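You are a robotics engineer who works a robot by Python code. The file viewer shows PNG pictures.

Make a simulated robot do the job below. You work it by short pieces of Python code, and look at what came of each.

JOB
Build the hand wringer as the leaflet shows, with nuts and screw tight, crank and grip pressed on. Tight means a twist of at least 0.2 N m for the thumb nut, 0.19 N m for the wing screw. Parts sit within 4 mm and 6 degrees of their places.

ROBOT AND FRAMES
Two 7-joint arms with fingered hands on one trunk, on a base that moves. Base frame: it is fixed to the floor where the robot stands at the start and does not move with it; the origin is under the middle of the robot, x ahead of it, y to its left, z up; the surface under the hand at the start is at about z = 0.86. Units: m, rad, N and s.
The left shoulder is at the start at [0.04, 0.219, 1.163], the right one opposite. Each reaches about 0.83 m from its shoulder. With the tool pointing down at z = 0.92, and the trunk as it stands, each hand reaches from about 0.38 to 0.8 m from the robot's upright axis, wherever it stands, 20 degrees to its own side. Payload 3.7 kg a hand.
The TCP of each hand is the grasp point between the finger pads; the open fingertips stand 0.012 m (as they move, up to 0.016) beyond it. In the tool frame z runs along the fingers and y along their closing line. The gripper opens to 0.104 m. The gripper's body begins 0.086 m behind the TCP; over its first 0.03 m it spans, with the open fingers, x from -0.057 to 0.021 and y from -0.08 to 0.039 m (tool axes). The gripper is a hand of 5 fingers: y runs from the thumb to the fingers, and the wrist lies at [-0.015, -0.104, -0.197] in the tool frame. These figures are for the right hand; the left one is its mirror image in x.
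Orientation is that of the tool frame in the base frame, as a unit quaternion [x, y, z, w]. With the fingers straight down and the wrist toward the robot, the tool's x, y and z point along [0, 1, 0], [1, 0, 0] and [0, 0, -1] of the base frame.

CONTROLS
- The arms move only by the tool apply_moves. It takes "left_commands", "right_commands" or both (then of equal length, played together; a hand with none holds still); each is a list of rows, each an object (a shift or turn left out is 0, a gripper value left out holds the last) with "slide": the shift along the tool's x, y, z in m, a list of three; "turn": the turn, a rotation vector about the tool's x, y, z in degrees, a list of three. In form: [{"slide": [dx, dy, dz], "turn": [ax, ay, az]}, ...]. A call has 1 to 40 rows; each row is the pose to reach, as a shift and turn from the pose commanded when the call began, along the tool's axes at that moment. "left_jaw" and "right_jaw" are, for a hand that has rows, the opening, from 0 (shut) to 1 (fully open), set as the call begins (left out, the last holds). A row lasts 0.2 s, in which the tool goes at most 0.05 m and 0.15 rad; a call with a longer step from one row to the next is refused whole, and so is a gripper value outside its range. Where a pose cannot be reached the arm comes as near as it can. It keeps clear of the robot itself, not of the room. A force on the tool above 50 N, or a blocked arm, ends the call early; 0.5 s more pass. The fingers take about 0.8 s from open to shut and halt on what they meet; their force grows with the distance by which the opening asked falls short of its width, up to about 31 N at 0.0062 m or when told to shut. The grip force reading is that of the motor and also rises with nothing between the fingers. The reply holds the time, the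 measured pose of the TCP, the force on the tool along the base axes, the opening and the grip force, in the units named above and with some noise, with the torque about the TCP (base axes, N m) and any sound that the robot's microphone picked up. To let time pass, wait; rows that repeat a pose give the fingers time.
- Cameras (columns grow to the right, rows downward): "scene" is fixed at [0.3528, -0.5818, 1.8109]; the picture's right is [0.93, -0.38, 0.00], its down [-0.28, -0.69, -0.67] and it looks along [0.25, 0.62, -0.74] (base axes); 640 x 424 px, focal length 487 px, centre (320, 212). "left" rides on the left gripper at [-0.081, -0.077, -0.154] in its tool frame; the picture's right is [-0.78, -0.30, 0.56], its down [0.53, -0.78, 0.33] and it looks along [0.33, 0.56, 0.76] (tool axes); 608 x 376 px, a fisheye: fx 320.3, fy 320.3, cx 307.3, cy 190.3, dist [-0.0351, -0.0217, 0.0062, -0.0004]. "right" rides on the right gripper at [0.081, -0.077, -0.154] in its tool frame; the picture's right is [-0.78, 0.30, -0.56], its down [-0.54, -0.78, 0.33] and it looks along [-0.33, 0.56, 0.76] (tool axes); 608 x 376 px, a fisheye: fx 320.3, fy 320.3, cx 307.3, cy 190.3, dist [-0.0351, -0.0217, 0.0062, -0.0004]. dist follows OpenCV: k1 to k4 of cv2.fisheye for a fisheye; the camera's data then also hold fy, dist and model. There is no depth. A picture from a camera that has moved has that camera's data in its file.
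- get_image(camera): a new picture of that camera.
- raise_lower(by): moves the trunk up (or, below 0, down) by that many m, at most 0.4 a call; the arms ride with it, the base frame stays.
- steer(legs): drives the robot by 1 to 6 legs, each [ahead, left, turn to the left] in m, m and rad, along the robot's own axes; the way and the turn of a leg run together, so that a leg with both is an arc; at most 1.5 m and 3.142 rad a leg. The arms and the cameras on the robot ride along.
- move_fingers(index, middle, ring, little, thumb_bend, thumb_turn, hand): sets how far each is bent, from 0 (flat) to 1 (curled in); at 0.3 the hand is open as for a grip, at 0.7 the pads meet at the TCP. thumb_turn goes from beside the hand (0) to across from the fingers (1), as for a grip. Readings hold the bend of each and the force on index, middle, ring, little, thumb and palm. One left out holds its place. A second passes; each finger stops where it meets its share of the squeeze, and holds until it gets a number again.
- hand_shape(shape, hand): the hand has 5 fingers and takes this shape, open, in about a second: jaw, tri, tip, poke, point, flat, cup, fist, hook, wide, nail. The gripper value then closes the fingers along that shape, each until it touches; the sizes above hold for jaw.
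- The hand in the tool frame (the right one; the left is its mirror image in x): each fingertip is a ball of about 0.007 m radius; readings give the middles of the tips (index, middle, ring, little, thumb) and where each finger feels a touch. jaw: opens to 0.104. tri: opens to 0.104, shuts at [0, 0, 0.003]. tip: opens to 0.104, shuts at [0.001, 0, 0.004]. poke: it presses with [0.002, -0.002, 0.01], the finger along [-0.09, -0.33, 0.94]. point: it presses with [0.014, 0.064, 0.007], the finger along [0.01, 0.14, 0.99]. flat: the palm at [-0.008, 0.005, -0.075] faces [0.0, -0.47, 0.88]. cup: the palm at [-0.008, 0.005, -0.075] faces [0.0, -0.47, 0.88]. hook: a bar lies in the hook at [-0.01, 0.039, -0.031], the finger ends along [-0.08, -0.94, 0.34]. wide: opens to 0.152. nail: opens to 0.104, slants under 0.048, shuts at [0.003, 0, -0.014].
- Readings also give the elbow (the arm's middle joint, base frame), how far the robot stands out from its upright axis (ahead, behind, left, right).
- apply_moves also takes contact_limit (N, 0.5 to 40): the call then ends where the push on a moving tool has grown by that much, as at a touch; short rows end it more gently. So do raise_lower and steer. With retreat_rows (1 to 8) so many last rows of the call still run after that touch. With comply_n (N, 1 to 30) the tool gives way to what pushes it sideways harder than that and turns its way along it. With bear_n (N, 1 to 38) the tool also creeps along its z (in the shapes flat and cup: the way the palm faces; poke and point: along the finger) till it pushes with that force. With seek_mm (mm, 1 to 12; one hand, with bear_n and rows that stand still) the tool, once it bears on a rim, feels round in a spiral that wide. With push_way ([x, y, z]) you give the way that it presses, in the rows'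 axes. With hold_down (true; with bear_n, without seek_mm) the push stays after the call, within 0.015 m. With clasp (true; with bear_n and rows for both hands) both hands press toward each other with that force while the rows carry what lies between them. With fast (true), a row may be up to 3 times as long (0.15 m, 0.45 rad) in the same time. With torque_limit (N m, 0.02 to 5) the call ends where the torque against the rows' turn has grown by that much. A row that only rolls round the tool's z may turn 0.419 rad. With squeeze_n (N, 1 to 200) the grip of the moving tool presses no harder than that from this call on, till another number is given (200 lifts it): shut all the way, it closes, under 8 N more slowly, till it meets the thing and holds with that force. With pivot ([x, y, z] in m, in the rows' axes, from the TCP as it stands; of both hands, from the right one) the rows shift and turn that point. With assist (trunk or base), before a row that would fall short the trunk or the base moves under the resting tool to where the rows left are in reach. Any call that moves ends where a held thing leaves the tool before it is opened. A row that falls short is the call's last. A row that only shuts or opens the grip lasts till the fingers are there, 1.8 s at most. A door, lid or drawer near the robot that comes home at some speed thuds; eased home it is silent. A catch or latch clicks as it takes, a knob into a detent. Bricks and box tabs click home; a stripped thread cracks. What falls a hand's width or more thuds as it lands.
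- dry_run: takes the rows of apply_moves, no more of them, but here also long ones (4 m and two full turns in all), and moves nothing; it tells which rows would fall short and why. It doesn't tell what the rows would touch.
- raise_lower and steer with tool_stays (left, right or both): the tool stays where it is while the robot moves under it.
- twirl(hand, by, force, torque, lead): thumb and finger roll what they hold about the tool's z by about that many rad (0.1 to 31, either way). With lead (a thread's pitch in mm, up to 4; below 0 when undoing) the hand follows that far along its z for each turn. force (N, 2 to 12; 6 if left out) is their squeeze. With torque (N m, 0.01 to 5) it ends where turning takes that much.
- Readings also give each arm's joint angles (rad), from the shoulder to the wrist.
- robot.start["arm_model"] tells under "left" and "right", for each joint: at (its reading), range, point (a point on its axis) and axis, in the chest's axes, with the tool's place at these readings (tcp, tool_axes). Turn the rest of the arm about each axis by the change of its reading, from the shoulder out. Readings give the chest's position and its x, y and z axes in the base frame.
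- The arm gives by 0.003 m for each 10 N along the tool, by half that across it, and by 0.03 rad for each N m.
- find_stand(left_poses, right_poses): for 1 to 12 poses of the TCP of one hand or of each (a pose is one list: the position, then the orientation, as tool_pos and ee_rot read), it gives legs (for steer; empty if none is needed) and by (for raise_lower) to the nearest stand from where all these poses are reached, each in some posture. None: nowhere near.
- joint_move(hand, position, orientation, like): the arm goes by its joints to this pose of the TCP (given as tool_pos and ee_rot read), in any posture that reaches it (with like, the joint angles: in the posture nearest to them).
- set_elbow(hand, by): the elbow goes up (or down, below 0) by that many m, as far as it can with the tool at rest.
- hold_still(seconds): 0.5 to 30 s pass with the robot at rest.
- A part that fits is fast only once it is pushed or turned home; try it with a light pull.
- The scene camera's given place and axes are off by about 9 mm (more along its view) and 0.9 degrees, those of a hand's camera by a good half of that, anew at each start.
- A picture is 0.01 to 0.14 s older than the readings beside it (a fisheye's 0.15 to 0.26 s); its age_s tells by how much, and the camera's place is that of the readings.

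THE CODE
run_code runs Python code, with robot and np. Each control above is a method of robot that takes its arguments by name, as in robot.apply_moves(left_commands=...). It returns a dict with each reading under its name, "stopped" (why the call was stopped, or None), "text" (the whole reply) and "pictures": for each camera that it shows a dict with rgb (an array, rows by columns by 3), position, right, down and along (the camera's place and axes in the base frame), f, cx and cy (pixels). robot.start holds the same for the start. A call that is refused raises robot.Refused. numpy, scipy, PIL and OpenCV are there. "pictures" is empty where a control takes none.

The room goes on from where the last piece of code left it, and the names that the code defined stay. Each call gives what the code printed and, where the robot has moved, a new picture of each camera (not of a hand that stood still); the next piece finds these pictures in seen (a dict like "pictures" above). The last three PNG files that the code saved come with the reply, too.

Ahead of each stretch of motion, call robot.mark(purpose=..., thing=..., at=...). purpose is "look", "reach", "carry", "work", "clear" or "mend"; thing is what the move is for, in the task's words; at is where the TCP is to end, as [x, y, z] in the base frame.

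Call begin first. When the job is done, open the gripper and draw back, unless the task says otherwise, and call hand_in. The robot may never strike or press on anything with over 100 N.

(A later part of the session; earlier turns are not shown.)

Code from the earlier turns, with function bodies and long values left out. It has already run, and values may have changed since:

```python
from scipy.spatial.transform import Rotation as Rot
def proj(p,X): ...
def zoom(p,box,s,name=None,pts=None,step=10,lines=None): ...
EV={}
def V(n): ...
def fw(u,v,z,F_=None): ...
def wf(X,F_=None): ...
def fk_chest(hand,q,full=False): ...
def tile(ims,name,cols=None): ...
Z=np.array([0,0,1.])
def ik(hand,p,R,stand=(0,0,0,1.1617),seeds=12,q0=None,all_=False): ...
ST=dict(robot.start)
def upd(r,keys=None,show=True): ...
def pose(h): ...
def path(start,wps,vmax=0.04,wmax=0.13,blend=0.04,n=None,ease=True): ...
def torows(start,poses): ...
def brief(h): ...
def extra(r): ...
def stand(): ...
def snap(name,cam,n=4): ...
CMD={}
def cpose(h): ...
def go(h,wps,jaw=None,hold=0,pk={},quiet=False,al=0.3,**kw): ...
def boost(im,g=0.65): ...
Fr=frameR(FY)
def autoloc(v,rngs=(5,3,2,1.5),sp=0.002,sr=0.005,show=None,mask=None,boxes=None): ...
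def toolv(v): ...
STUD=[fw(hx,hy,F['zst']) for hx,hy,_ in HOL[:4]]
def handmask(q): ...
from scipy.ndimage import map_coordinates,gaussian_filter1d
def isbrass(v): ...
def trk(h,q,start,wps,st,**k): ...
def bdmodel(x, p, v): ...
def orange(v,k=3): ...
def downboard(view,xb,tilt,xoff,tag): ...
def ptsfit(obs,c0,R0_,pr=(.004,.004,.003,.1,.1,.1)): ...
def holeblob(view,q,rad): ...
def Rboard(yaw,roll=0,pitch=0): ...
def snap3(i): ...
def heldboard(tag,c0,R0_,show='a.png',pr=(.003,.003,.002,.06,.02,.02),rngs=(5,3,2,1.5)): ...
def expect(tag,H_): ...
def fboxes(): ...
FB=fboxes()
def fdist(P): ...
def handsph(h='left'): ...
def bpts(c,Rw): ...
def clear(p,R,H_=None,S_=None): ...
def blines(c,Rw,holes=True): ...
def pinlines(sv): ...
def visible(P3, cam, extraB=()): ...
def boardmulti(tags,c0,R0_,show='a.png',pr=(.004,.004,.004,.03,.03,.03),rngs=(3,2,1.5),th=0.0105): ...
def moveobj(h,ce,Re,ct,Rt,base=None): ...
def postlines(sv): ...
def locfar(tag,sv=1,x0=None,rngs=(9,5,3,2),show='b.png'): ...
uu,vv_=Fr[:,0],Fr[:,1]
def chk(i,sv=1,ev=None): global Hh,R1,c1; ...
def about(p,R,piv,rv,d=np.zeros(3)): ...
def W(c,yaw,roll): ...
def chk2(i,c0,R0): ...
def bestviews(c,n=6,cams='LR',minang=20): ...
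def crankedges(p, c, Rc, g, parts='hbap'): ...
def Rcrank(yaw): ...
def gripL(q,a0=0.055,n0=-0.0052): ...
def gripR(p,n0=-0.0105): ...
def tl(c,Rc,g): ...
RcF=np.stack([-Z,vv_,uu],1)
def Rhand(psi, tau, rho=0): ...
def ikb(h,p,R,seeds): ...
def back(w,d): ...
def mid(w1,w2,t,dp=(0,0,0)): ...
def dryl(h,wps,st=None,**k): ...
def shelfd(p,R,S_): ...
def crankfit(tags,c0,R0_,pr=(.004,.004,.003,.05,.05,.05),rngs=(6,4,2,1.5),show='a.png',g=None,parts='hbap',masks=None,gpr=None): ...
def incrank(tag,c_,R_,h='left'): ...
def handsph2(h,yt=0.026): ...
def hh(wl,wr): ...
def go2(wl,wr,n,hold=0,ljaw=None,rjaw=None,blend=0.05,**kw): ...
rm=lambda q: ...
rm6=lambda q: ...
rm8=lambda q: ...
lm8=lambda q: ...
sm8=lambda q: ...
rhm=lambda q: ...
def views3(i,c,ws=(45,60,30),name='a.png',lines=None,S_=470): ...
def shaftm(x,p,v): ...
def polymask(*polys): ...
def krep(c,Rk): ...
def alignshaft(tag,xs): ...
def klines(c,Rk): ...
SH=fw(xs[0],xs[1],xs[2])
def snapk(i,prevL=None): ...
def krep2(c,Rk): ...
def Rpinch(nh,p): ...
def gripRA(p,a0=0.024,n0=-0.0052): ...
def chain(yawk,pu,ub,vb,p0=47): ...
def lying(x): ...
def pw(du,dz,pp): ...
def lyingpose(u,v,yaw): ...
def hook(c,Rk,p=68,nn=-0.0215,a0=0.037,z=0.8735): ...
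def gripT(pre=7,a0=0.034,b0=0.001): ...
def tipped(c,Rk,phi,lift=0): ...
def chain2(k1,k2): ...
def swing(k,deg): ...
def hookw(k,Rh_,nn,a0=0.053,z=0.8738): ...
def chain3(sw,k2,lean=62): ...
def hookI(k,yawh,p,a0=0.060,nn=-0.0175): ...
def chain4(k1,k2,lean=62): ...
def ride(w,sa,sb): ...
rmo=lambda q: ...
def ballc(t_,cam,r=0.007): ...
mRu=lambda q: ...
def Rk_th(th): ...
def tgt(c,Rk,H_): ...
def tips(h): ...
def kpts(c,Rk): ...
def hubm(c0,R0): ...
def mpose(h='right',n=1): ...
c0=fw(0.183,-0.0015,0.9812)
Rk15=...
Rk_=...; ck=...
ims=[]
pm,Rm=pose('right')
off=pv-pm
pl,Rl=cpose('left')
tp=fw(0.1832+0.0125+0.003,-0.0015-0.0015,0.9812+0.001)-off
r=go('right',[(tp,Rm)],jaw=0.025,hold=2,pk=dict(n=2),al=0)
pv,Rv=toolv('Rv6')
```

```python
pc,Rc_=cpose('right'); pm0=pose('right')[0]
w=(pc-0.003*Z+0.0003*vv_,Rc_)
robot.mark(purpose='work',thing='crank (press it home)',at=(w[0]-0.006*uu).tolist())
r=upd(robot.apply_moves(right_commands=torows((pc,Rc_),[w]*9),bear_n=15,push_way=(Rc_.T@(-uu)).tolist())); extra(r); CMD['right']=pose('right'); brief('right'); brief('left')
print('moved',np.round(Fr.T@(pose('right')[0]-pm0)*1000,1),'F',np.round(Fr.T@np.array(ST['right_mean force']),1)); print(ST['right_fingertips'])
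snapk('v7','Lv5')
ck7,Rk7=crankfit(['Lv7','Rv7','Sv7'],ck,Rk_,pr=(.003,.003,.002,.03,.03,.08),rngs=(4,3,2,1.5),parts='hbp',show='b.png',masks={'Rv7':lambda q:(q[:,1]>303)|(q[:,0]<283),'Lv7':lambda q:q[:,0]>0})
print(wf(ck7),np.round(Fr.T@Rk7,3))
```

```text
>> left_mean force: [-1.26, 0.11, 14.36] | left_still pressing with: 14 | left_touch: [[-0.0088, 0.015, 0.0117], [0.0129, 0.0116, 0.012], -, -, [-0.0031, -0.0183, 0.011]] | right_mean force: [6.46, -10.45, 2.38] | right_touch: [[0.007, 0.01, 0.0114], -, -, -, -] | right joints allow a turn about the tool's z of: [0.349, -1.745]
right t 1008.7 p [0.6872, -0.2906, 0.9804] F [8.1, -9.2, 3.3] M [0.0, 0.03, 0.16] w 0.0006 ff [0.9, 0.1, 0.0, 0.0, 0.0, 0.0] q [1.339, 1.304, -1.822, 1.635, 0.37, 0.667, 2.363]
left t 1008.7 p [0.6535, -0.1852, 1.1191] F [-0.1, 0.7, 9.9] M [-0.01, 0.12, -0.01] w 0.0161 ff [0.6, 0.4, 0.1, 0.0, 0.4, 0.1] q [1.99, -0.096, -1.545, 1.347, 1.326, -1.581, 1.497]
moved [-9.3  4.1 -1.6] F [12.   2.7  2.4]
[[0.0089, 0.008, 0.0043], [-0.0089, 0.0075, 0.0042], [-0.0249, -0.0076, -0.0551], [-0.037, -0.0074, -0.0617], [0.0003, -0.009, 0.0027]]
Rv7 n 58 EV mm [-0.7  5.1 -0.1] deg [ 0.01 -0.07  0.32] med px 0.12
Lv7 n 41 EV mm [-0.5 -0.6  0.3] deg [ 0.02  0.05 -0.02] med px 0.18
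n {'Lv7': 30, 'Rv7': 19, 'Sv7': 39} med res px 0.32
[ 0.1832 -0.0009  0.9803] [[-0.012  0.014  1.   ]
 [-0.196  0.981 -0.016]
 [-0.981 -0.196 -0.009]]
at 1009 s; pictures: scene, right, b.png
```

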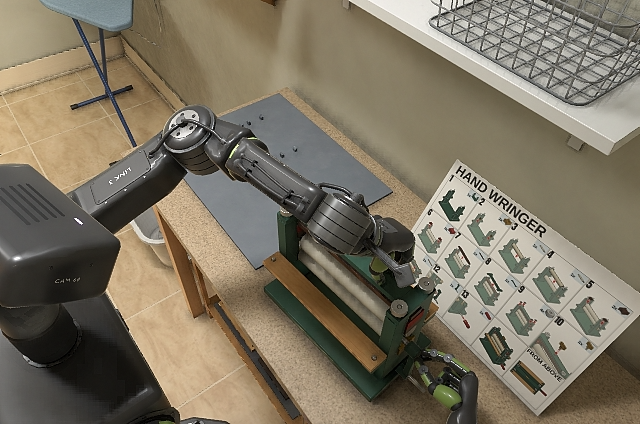

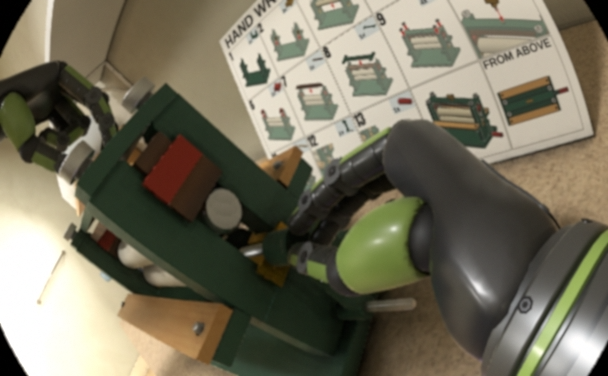

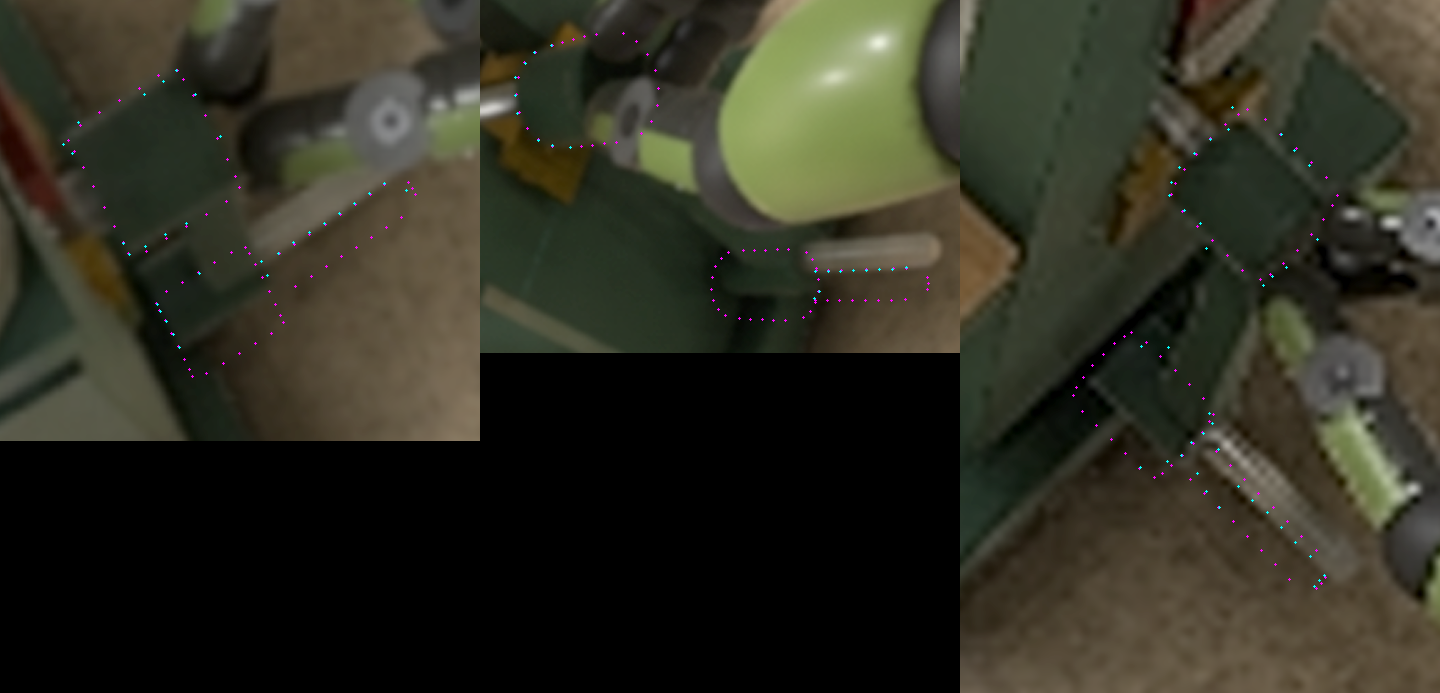

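```python
pv,Rv=toolv('Rv7'); pm,Rm=pose('right'); off=pv-pm; print(np.round(Fr.T@off*1000,1),wf(pv))
off=Fr@np.array([-0.0045,0.0012,0.0005])
Rq=Rm.copy()
tp=fw(0.1832-0.009+0.0036,-0.001-0.001,0.9808)-off
w1=(pm+0.004*uu+(tp-pm)@vv_*vv_*0.5,Rq); w2=(tp+0.018*uu,Rq)
ps=[w1,w2,w2]+path(w2,[(tp,Rq)],n=4)+[(tp,Rq)]*2
robot.mark(purpose='reach',thing='crank hub (for the light pull)',at=tp.tolist())
r=upd(robot.apply_moves(right_commands=torows((pm,Rm),ps),right_jaw=0.38)); extra(r); CMD['right']=(tp,Rq); brief('right'); print(np.round(Fr.T@(pose('right')[0]-tp)*1000,1))
snapk('v8','Lv7')
Rk5=Rot.from_rotvec(np.radians(5)*uu).as_matrix()@RcF
if (Fr.T@Rk5[:,0])[1]>0: Rk5=Rot.from_rotvec(np.radians(-5)*uu).as_matrix()@RcF
_=incrank('Rv8',ck,RcF,'right')
views3('v8',SH-0.03*Z,ws=(60,110,35),lines=klines(ck,Rk5),S_=600)
```

```text
[-3.9  1.6  0.2] [ 0.1921 -0.0004  0.9806]
  >> left_mean force: [-1.25, 0.33, 13.75] | left_still pressing with: 14 | left_touch: [[-0.0089, 0.0151, 0.0122], [0.0123, 0.0121, 0.0121], -, -, [-0.0036, -0.0183, 0.0114]] | right_mean force: [0.3, -0.2, -0.22] | right joints allow a turn about the tool's z of: [0.349, -1.745]
right t 1010.6 p [0.6761, -0.271, 0.9781] F [-0.6, 0.2, 0.2] M [0.0, -0.02, -0.03] w 0.0384 ff [0.1, 0.0, 0.0, 0.0, 0.0, 0.1] q [1.323, 1.29, -1.81, 1.682, 0.382, 0.625, 2.335]
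[-8.4 -2.9 -2.2]
Rv8 n 45 EV mm [-0.6  3.2  1.9] deg [ 0.03 -0.02  0.36] med px 0.08
Lv8 n 53 EV mm [-1.4  4.8  0.3] deg [-0.93  0.01 -1.3 ] med px 0.29
tips in crank [[-8.3, 21.5, -20.1], [9.2, 22.4, -17.0], [2.3, -33.0, -17.8]]
at 1011 s; pictures: scene, right, a.png
```

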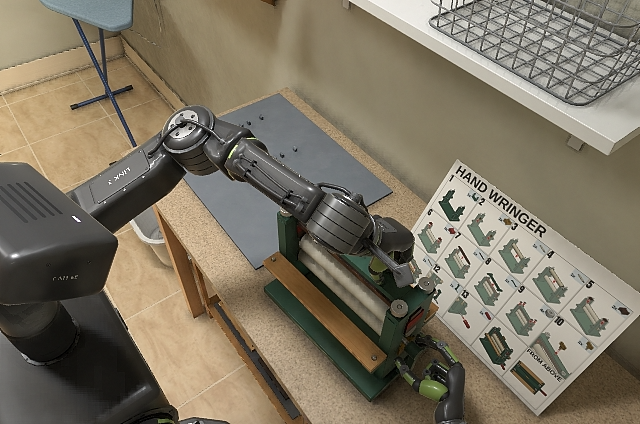

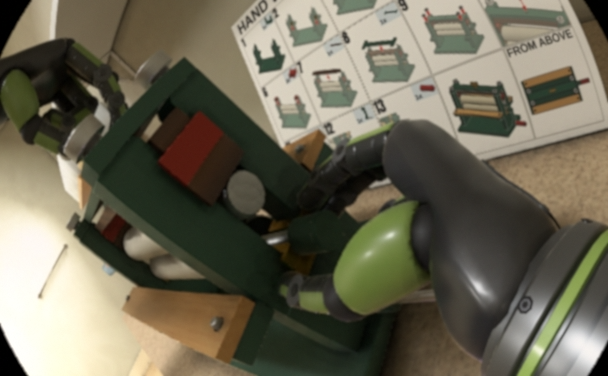

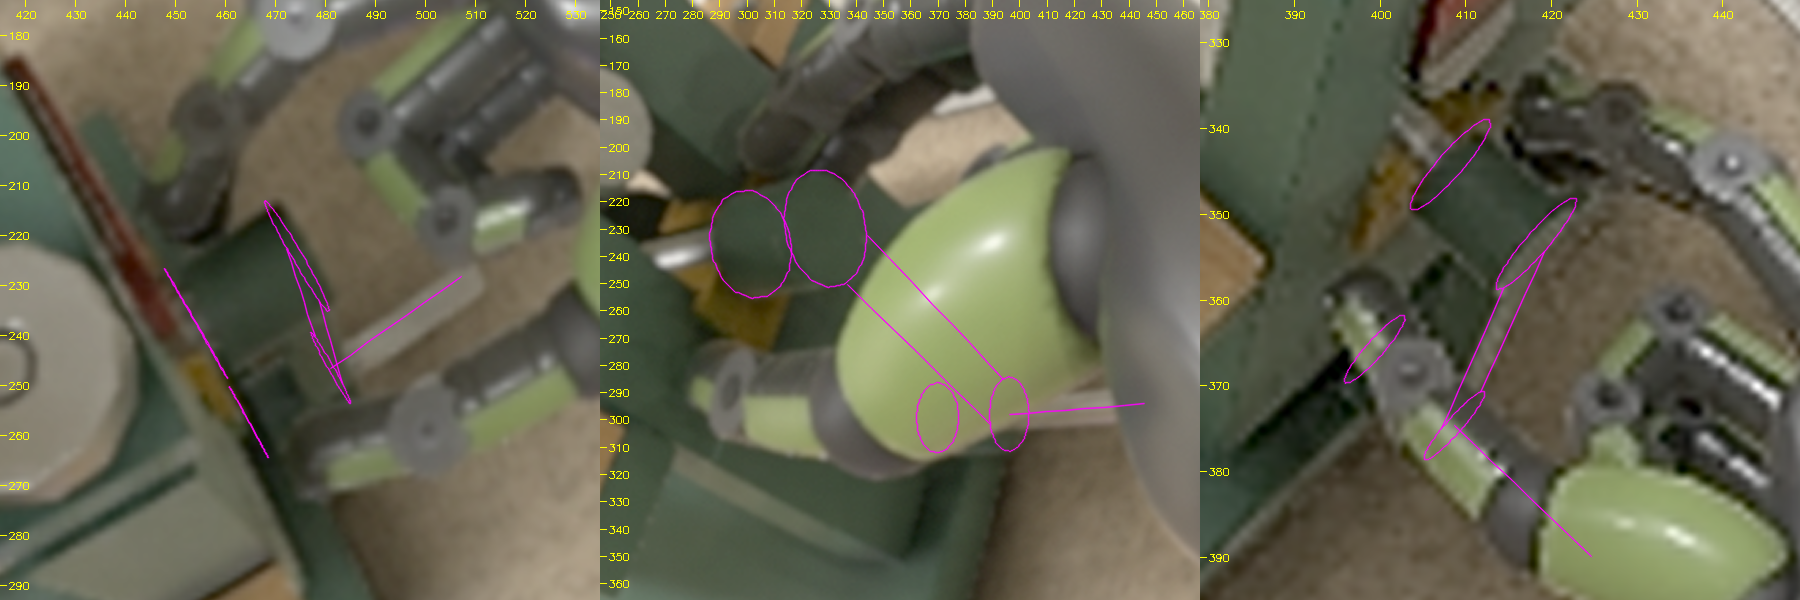

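```python
CMD['right']=pose('right'); pm,Rm=pose('right')
w=(pm+Fr@np.array([0.0065,0.003,0.0]),Rm)
robot.mark(purpose='reach',thing='crank hub (for the light pull)',at=w[0].tolist())
r=go('right',[w],jaw=0.31,hold=1,pk=dict(n=2),al=0,quiet=True)
r=go('right',[w],jaw=0.0,hold=5,pk=dict(n=1),al=0,squeeze_n=10)
print(ST['right_fingertips'])
snap('Rv9','right'); EV['Rv9']=EV['Rv8'].copy(); _=incrank('Rv9',ck,RcF,'right')
```

```text
>> left_still pressing with: 14 | left_touch: [[-0.0096, 0.0149, 0.0122], [0.0141, 0.0117, 0.0114], -, -, [-0.0027, -0.0185, 0.0108]] | right joints allow a turn about the tool's z of: [0.349, -1.745]
  >> left_mean force: [-1.52, 0.36, 14.24] | left_still pressing with: 14 | left_touch: [[-0.0088, 0.0153, 0.0118], [0.0127, 0.0122, 0.0123], -, -, [-0.0037, -0.0186, 0.0112]] | right_mean force: [4.49, -8.18, 0.16] | right_touch: [[0.0109, 0.0086, 0.0069], -, -, -, [-0.0002, -0.0046, 0.0072]] | right joints allow a turn about the tool's z of: [0.349, -1.745]
right t 1013.7 p [0.6846, -0.288, 0.9774] F [5.8, -19.3, 0.4] M [0.55, 0.14, 0.19] w 0.0037 ff [38.2, 0.0, 0.0, 0.0, 3.1, 0.0] q [1.339, 1.288, -1.826, 1.628, 0.346, 0.675, 2.381]
  err mm [  3.5 -11.8  -0.7] deg [-0.36  0.38  0.36]
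[[0.0089, 0.0061, 0.0026], [-0.0091, -0.0023, 0.001], [-0.025, -0.0073, -0.06], [-0.0362, -0.0062, -0.0656], [0.0006, -0.0047, -0.0001]]
tips in crank [[-6.0, 3.5, 1.5], [11.8, -4.2, 6.1], [2.2, -6.9, 5.6]]
at 1014 s; pictures: scene, right
```

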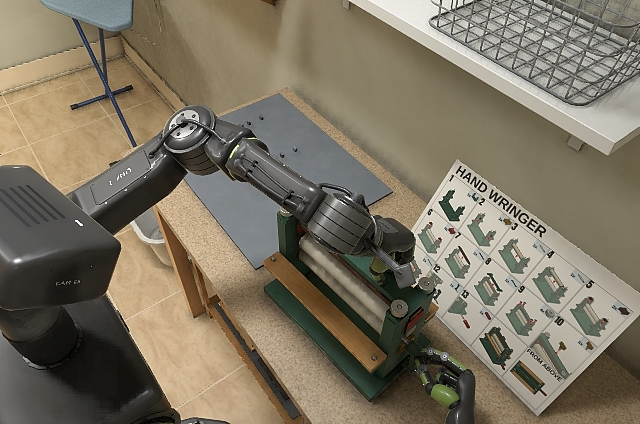

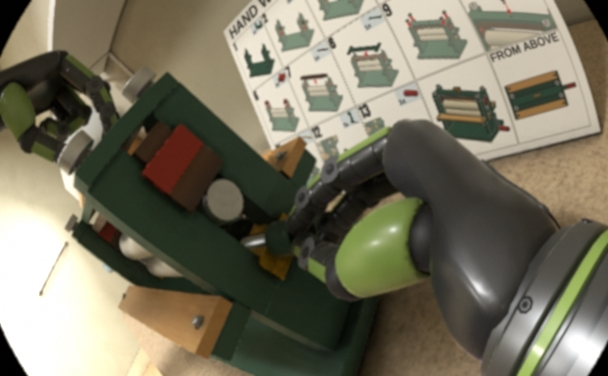

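```python
snap('Lv9','left'); snap('Sv9','scene',3); EV['Lv9']=EV['Lv7'].copy(); EV['Sv9']=EV['Sf1'].copy()
pm,Rm=pose('right'); pc,Rc_=w
robot.mark(purpose='mend',thing='crank hub (ease off)',at=(pm+0.006*uu).tolist())
ps=[(pc+0.010*uu,Rc_),(pc+0.018*uu,Rc_)]+[(pc+0.020*uu,Rc_)]*3
r=upd(robot.apply_moves(right_commands=torows((pc,Rc_),ps),right_jaw=0.26)); extra(r); CMD['right']=ps[-1]; brief('right'); print(np.round(Fr.T@(pose('right')[0]-ps[-1][0])*1000,1))
views3('v9',SH-0.0*Z,ws=(40,70,25),S_=600,name='b.png')
snapk('w0','Lv7')
views3('w0',SH-0.03*Z,ws=(60,110,35),lines=klines(ck,Rk5),S_=600)
```

```text
>> left_mean force: [-1.23, 0.59, 13.55] | left_still pressing with: 14 | left_touch: [[-0.0093, 0.0152, 0.0124], [0.013, 0.0121, 0.0125], -, -, [-0.0034, -0.0179, 0.0112]] | right_mean force: [0.85, -1.09, -0.62] | right joints allow a turn about the tool's z of: [0.349, -1.571]
right t 1018.6 p [0.6867, -0.2938, 0.9803] F [0.0, 0.2, 0.9] M [0.03, 0.0, -0.01] w 0.0262 ff [0.1, 0.1, 0.0, 0.0, 0.0, 0.1] q [1.337, 1.299, -1.82, 1.602, 0.342, 0.709, 2.389]
[-1.5 -0.4  2.2]
Rw0 n 49 EV mm [-1.6  5.7  1.7] deg [0.01 0.01 0.18] med px 0.12
Lw0 n 53 EV mm [-1.   4.1 -2.3] deg [-0.57  0.07 -1.09] med px 0.3
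at 1019 s; pictures: scene, right, b.png, a.png
```

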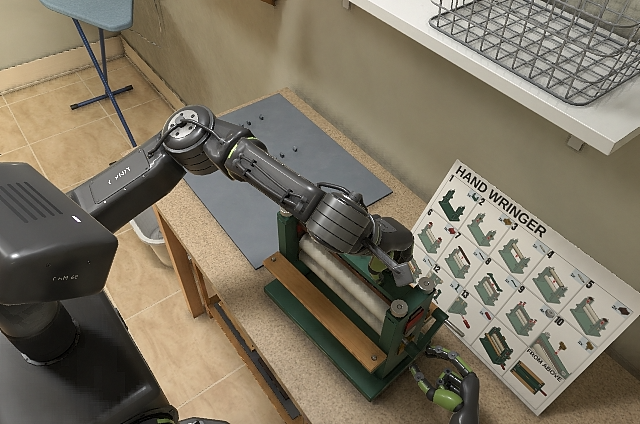

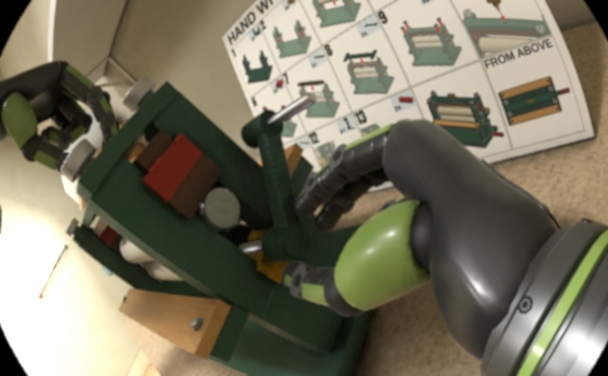

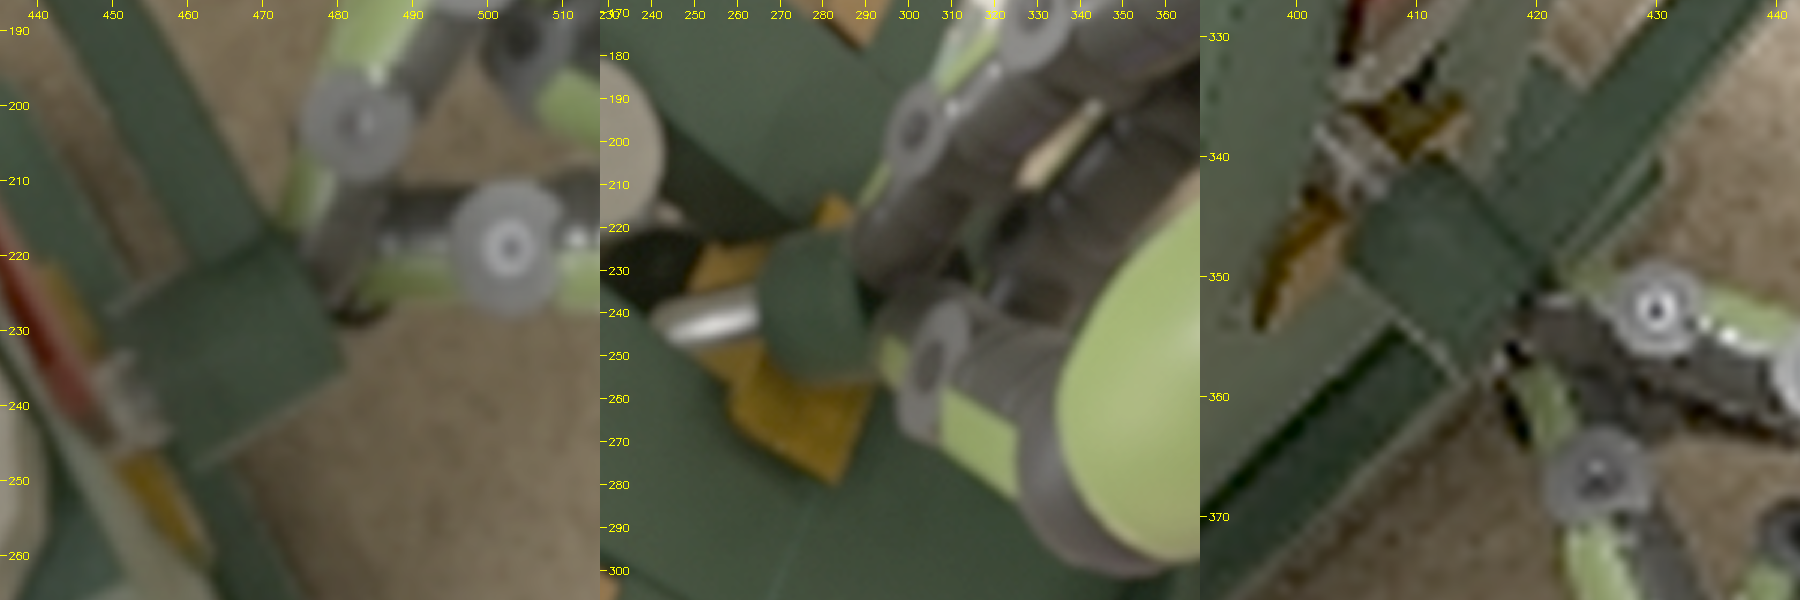

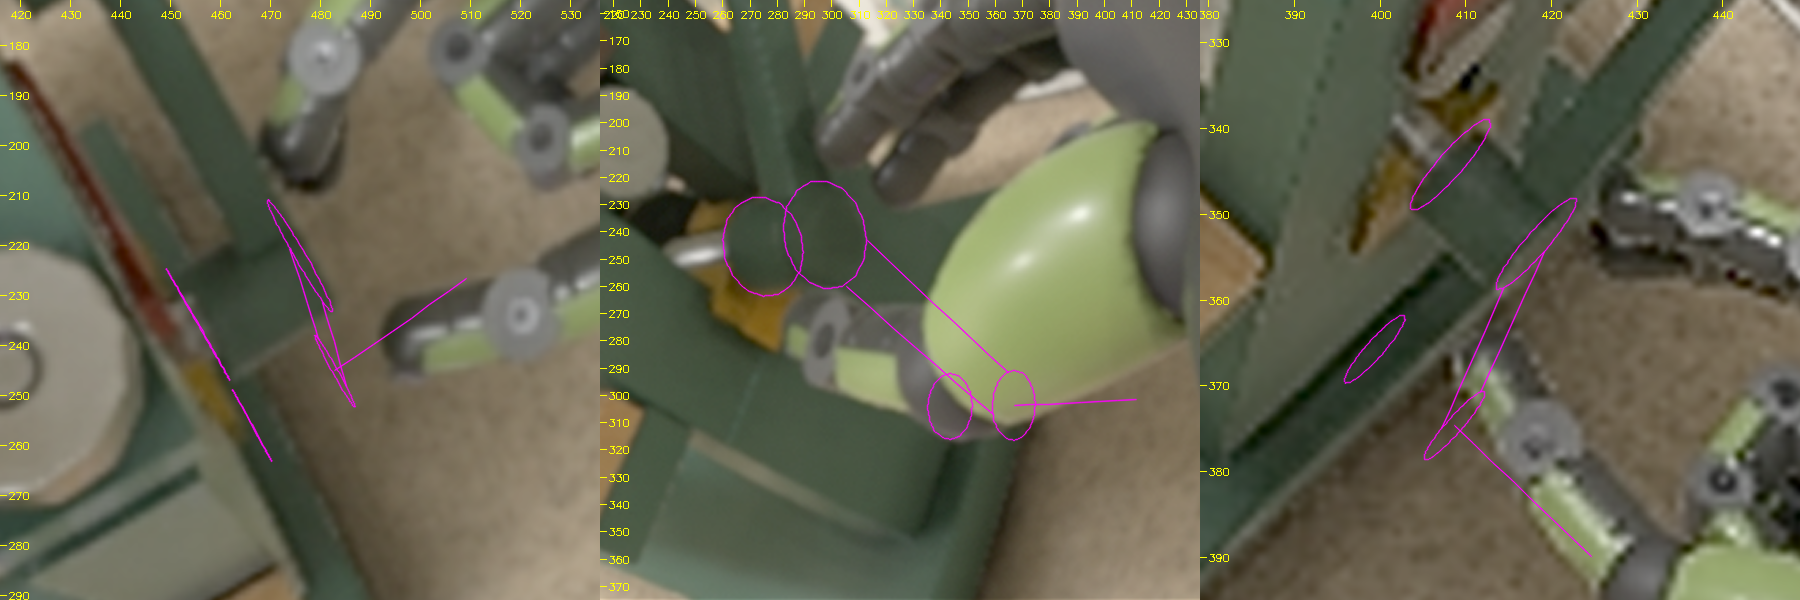

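```python
def Rang(th):
    t=np.radians(th); a_=np.sin(t)*vv_-np.cos(t)*Z; return np.stack([a_,np.cross(uu,a_),uu],1)
snapk('w1','Lv7'); print(ST['clock'], robot.get_image(camera='scene').get('clock'))
best=None
ims=[]
for n,w_ in zip(('Lw1','Rw1','Sw0','Sw1'),(90,130,45,45)):
    vv=dict(V(n)); vv['rgb']=boost(vv['rgb'],0.6); q=proj(vv,(ck+0.04*Rang(115)[:,0])[None])[0]
    ims.append(zoom(vv,(q[0]-w_,q[1]-w_,q[0]+w_,q[1]+w_),480/2/w_,lines=klines(ck,Rang(115))))
tile(ims,'a.png')
```

```text
Rw1 n 49 EV mm [-1.6  5.8  1.8] deg [-0.01  0.01  0.19] med px 0.11
Lw1 n 49 EV mm [-1.   3.8 -1.9] deg [-0.5   0.09 -1.06] med px 0.29
1018.6 None
at 1019 s; pictures: a.png
```

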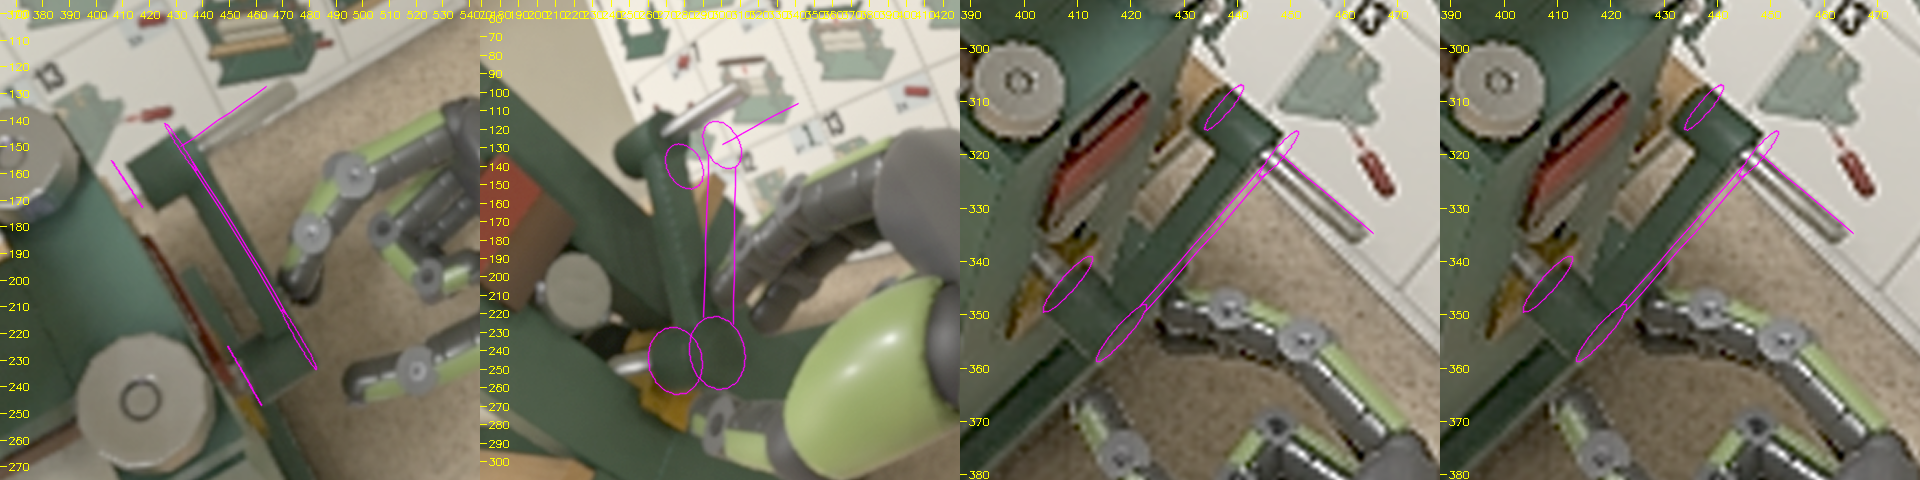

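```python
EV['Lw1']=EV['Lv5'].copy(); autoloc('Lw1',rngs=(2,1.5),mask=handmask,sp=0.002,sr=0.003)
ck1,Rk1=crankfit(['Lw1','Rw1','Sw1'],ck,Rang(131),pr=(.003,.002,.002,.02,.02,.08),rngs=(5,3,2,1.5),parts='hbp',show='b.png',masks={'Rw1':lambda q:(q[:,1]<200)|(q[:,0]<290),'Lw1':lambda q:q[:,0]>0})
a_=Fr.T@Rk1[:,0]; print(wf(ck1),np.round(Fr.T@Rk1,3),'angle',np.degrees(np.arctan2(a_[1],-a_[2])),'pin base',wf(ck1+0.08*Rk1[:,0]))
ims=[]
for n in('Su9','Sw1'):
    vv=dict(V(n)); ims.append(zoom(vv,(255,200,440,405),4.5))
tile(ims,'a.png')
```

```text
Lw1 n 36 EV mm [-0.1  0.2 -0.5] deg [ 0.12  0.21 -0.03] med px 0.26
n {'Lw1': 51, 'Rw1': 39, 'Sw1': 59} med res px 0.27
[ 0.1834 -0.0021  0.9791] [[ 0.008  0.029  1.   ]
 [ 0.727 -0.686  0.014]
 [ 0.686  0.727 -0.026]] angle 133.32212743931208 pin base [0.184  0.0561 1.034 ]
at 1019 s; pictures: b.png, a.png
```

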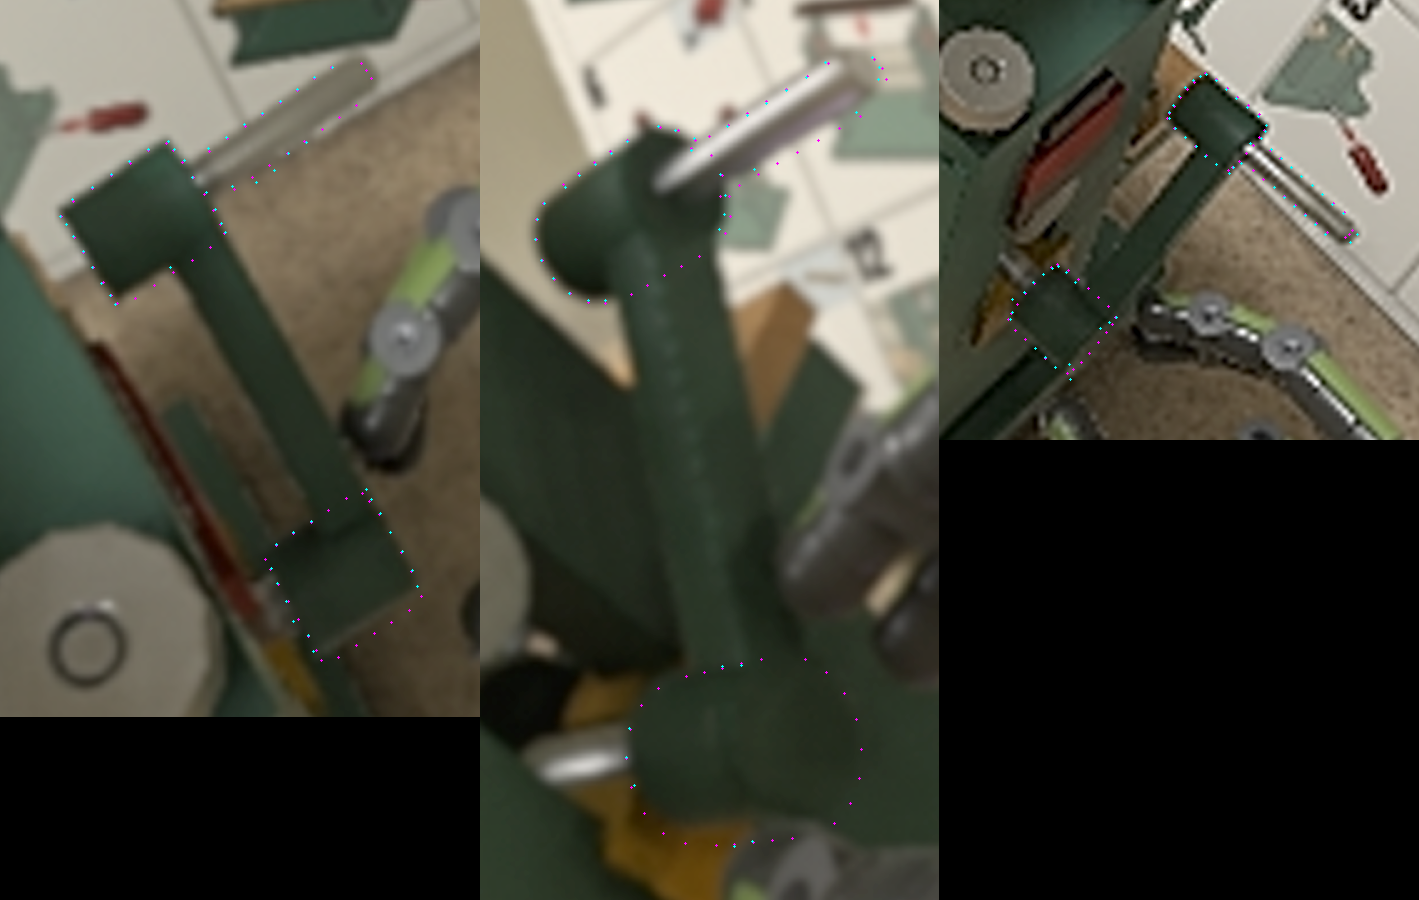

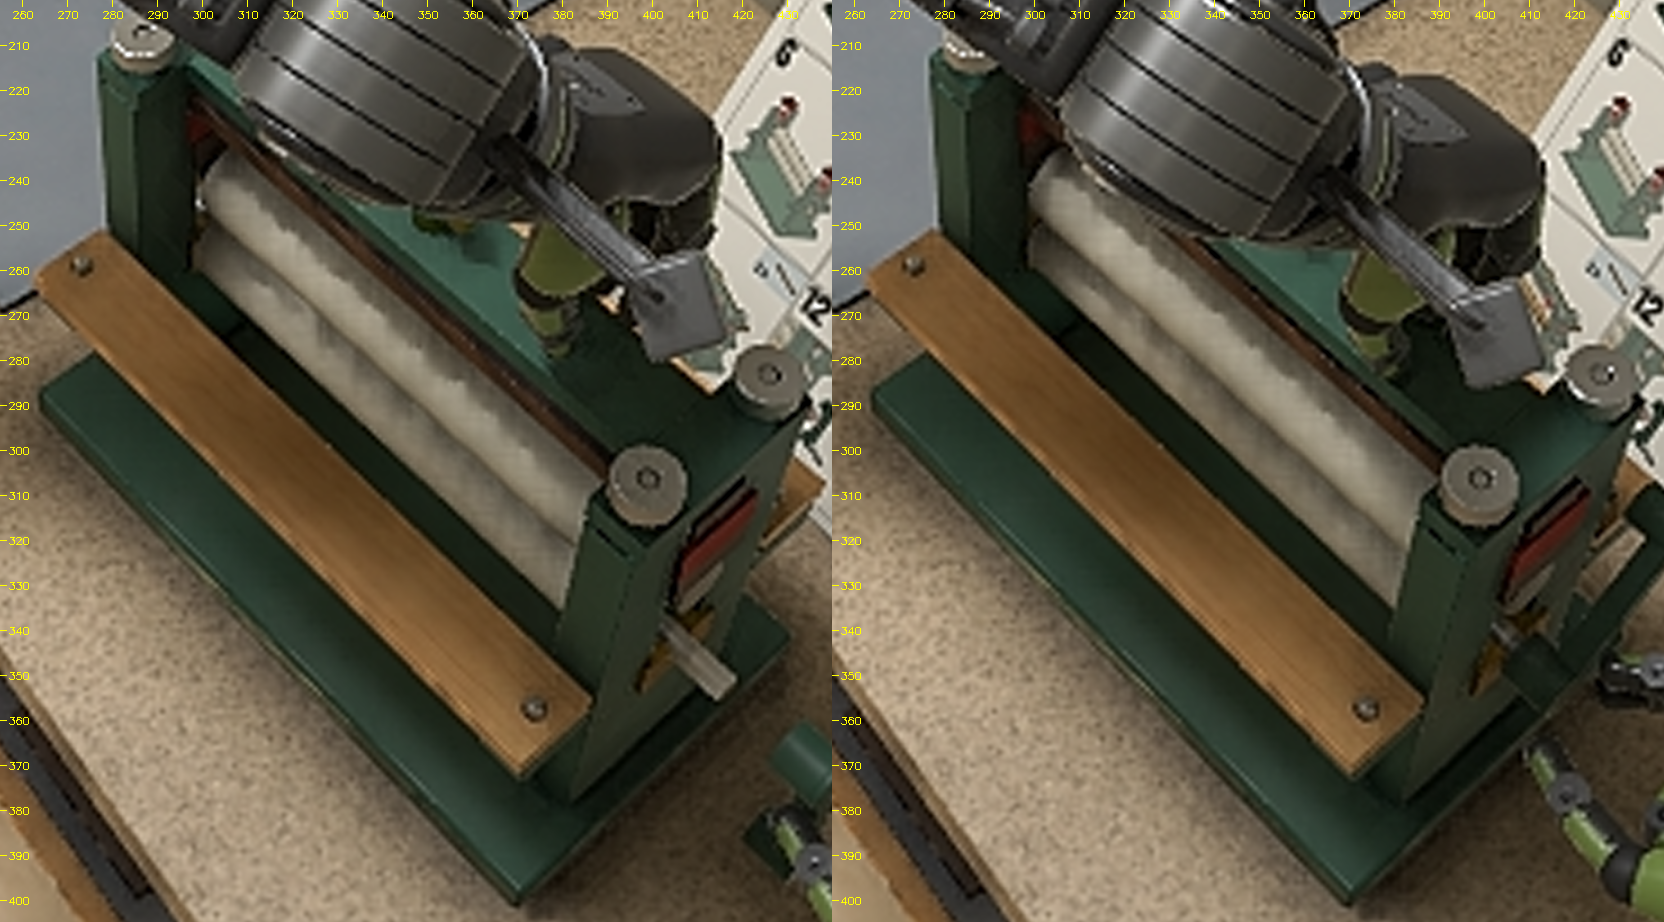

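```python
print(STUD if not callable(STUD) else 'f')
def topview(tag,c,half=0.022,N=220):
    vv=V(tag); g=np.linspace(-half,half,N); U,W=np.meshgrid(g,-g)
    P=c+U.reshape(-1,1)*uu+W.reshape(-1,1)*vv_; q=proj(vv,P)
    img=vv['rgb'].astype(float)
    return np.clip(np.stack([map_coordinates(img[...,k],[q[:,1],q[:,0]],order=3,mode='nearest') for k in range(3)],-1).reshape(N,N,3),0,255).astype(np.uint8)
tags=['Lu9','Lv2','Lv4','Lv5','Lv7','Lv8','Lv9','Lw1']
for t in('Lv8',): EV[t]=EV['Lv7'].copy()
rows_=[np.hstack([boost(topview(t,fw(0.1398,v_,1.122)),0.7) for t in tags]) for v_ in(-0.036,0.036)]
from PIL import Image
Image.fromarray(np.vstack(rows_)).save('a.png')
```

```text
[array([0.549, 0.017, 1.121]), array([0.6106, 0.0382, 1.121 ]), array([ 0.6399, -0.2474,  1.121 ]), array([ 0.7016, -0.2262,  1.121 ])]
at 1019 s; pictures: a.png
```

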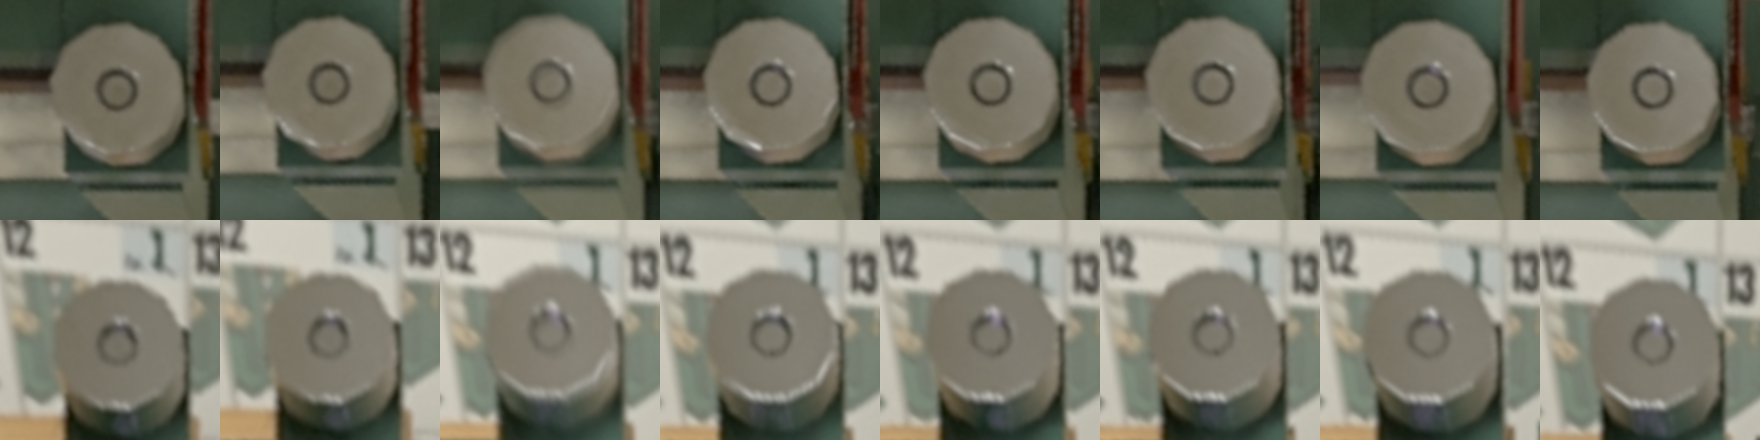

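```python
def Rgrip(h,e,p):
    p=np.radians(p); z=h*np.sin(p)+e*np.cos(p); x=h*np.cos(p)-e*np.sin(p); return np.stack([x,np.cross(z,x),z],1)
GP=np.array([0.599,0.333,0.868]); PIN=fw(0.184,0.0561,1.034)
def pickpose(psi,p,s=0.040):
    e=np.cos(np.radians(psi))*vv_+np.sin(np.radians(psi))*uu; R=Rgrip(-Z,e,p); return GP+s*Z-0.0036*R[:,2],R
def mountpose(rho,p,gap,s=0.040):
    e=np.sin(np.radians(rho))*vv_-np.cos(np.radians(rho))*Z; R=Rgrip(-uu,e,p); return PIN+(gap+s)*uu-0.0036*R[:,2],R
def shiftstand(dl,da=0.0,dz=0.0):
    s=stand(); a=np.radians(s[2]); return (s[0]-dl*np.sin(a)+da*np.cos(a),s[1]+dl*np.cos(a)+da*np.sin(a),s[2],s[3]+dz)
def armclear(h,q,st,p,R):
    Rb=Rot.from_euler('z',st[2],degrees=True).as_matrix(); J=fk_chest(h,q,True)[2]; J=[Rb@j+[st[0],st[1],st[3]] for j in J]
    W=p+R@np.array([-0.015 if h=='right' else 0.015,-0.104,-0.197]); P=np.vstack([np.linspace(J[1],J[3],8),np.linspace(J[3],W,10)])
    D=fdist(P); return min((round(float(d.min()-50),0),n) for n,d in D.items()),round(float(P[:,2].min()-0.05-0.868)*1000),np.round(wf(J[3]),2),round(float(np.linalg.norm(W-J[1])),3)
q0=np.array(ST['right_joint angles'])
for dl in(0.16,0.22):
    st=shiftstand(dl); print('dl',dl,np.round(wf(np.array([st[0],st[1],0])),3))
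    for p_ in(35,50):
        for psi in(-20,0,20):
            w=pickpose(psi,p_); o=ik('right',*w,st,q0=q0); print(' pick p',p_,'psi',psi,o[0],o[1],np.round(o[2],2),armclear('right',o[2],st,*w))
        for rho in(0,30,60):
            w=mountpose(rho,p_,0.05); o=ik('right',*w,st,q0=q0); print(' mount p',p_,'rho',rho,o[0],o[1],np.round(o[2],2),armclear('right',o[2],st,*w))
```

```text
dl 0.16 [-0.239 -0.463  0.   ]
 pick p 35 psi -20 0.0 0.29 [ 1.65 -0.11 -2.16  1.19 -0.64 -0.04  1.38] ((-36.0, 'nutsL'), 117, array([-0.05, -0.12,  1.17]), 0.529)
 pick p 35 psi 0 0.01 0.24 [ 1.59 -0.16 -2.03  1.26  0.38 -0.51  0.44] ((-8.0, 'nutsL'), 117, array([-0.06, -0.13,  1.15]), 0.517)
 pick p 35 psi 20 0.01 0.07 [ 1.57 -0.33 -2.02  1.14  0.49 -0.88  0.55] ((23.0, 'nutsL'), 117, array([-0.12, -0.14,  1.15]), 0.536)
 mount p 35 rho 0 0.0 0.25 [ 1.94  1.12 -2.14  0.85 -0.5   1.14  2.75] ((182.0, 'nutsR'), 239, array([ 0.27, -0.31,  1.2 ]), 0.572)
 mount p 35 rho 30 0.0 0.81 [ 1.61  1.39 -1.76  1.17 -0.18  0.78  2.19] ((202.0, 'nutsR'), 199, array([ 0.3 , -0.38,  1.16]), 0.531)
 mount p 35 rho 60 0.0 0.95 [ 1.22  1.38 -1.61  1.14  0.65  0.98  1.24] ((200.0, 'bdN'), 104, array([ 0.3 , -0.38,  1.13]), 0.536)
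 pick p 50 psi -20 0.0 0.28 [ 1.55 -0.13 -1.88  0.97 -1.03  0.43  1.72] ((-49.0, 'nutsL'), 153, array([-0.05, -0.12,  1.14]), 0.559)
 pick p 50 psi 0 0.0 0.18 [ 1.7  -0.22 -2.1   1.11  1.23 -0.33 -0.07] ((-10.0, 'nutsL'), 153, array([-0.08, -0.13,  1.19]), 0.541)
 pick p 50 psi 20 0.01 0.07 [ 1.7  -0.34 -2.1   1.07  0.95 -0.64  0.45] ((22.0, 'nutsL'), 153, array([-0.12, -0.14,  1.18]), 0.546)
 mount p 50 rho 0 0.0 0.34 [ 1.75  1.03 -2.11  0.55 -0.15  1.35  2.67] ((177.0, 'nutsR'), 233, array([ 0.26, -0.28,  1.18]), 0.598)
 mount p 50 rho 30 0.0 0.78 [ 1.5   1.24 -1.78  0.83  0.11  1.14  2.13] ((212.0, 'nutsR'), 166, array([ 0.29, -0.34,  1.14]), 0.575)
 mount p 50 rho 60 0.0 0.64 [ 1.17  1.15 -1.56  0.69  0.54  1.37  1.55] ((193.0, 'bdN'), 85, array([ 0.27, -0.32,  1.1 ]), 0.588)
dl 0.22 [-0.298 -0.459  0.   ]
 pick p 35 psi -20 0.0 0.42 [ 1.67  0.08 -2.14  1.37 -0.68 -0.06  1.33] ((-38.0, 'nutsL'), 117, array([-0.05, -0.12,  1.18]), 0.499)
 pick p 35 psi 0 0.0 0.38 [ 1.69 -0.02 -2.14  1.46  0.22 -0.51  0.67] ((-7.0, 'nutsL'), 117, array([-0.08, -0.12,  1.18]), 0.481)
 pick p 35 psi 20 0.0 0.28 [ 1.55 -0.12 -1.97  1.4   0.38 -0.95  0.55] ((8.0, 'nutsL'), 117, array([-0.11, -0.12,  1.15]), 0.494)
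 mount p 35 rho 0 0.24 0.1 [ 1.67  0.89 -1.77  0.13 -0.59  1.52  2.53] ((114.0, 'nutsR'), 239, array([ 0.17, -0.24,  1.17]), 0.615)
 mount p 35 rho 30 0.0 0.75 [ 1.61  1.29 -1.82  0.8  -0.07  1.04  2.1 ] ((185.0, 'nutsR'), 199, array([ 0.23, -0.35,  1.16]), 0.577)
 mount p 35 rho 60 0.0 0.72 [ 1.19  1.27 -1.58  0.76  0.56  1.2   1.41] ((179.0, 'bdN'), 104, array([ 0.23, -0.35,  1.11]), 0.582)
 pick p 50 psi -20 0.0 0.46 [ 1.6   0.06 -1.92  1.18 -1.01  0.38  1.71] ((-48.0, 'nutsL'), 153, array([-0.05, -0.12,  1.16]), 0.529)
 pick p 50 psi 0 0.0 0.23 [ 1.87 -0.14 -2.34  1.33  0.77 -0.17  0.58] ((18.0, 'nutsL'), 153, array([-0.11, -0.13,  1.24]), 0.506)
 pick p 50 psi 20 0.01 0.19 [ 1.84 -0.21 -2.24  1.32  0.84 -0.57  0.72] ((42.0, 'nutsL'), 153, array([-0.14, -0.13,  1.23]), 0.507)
 mount p 50 rho 0 2.11 0.1 [ 1.57  0.93 -1.67  0.13 -0.45  1.56  2.62] ((123.0, 'nutsR'), 233, array([ 0.18, -0.25,  1.16]), 0.642)
 mount p 50 rho 30 0.64 0.1 [ 1.39  0.97 -1.71  0.13  0.13  1.54  2.17] ((143.0, 'nutsR'), 166, array([ 0.19, -0.26,  1.12]), 0.621)
 mount p 50 rho 60 1.46 0.1 [ 1.19  0.95 -1.73  0.13  0.69  1.63  1.71] ((127.0, 'bdN'), 85, array([ 0.18, -0.27,  1.08]), 0.633)
at 1019 s; pictures: none, as the robot has not moved
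```

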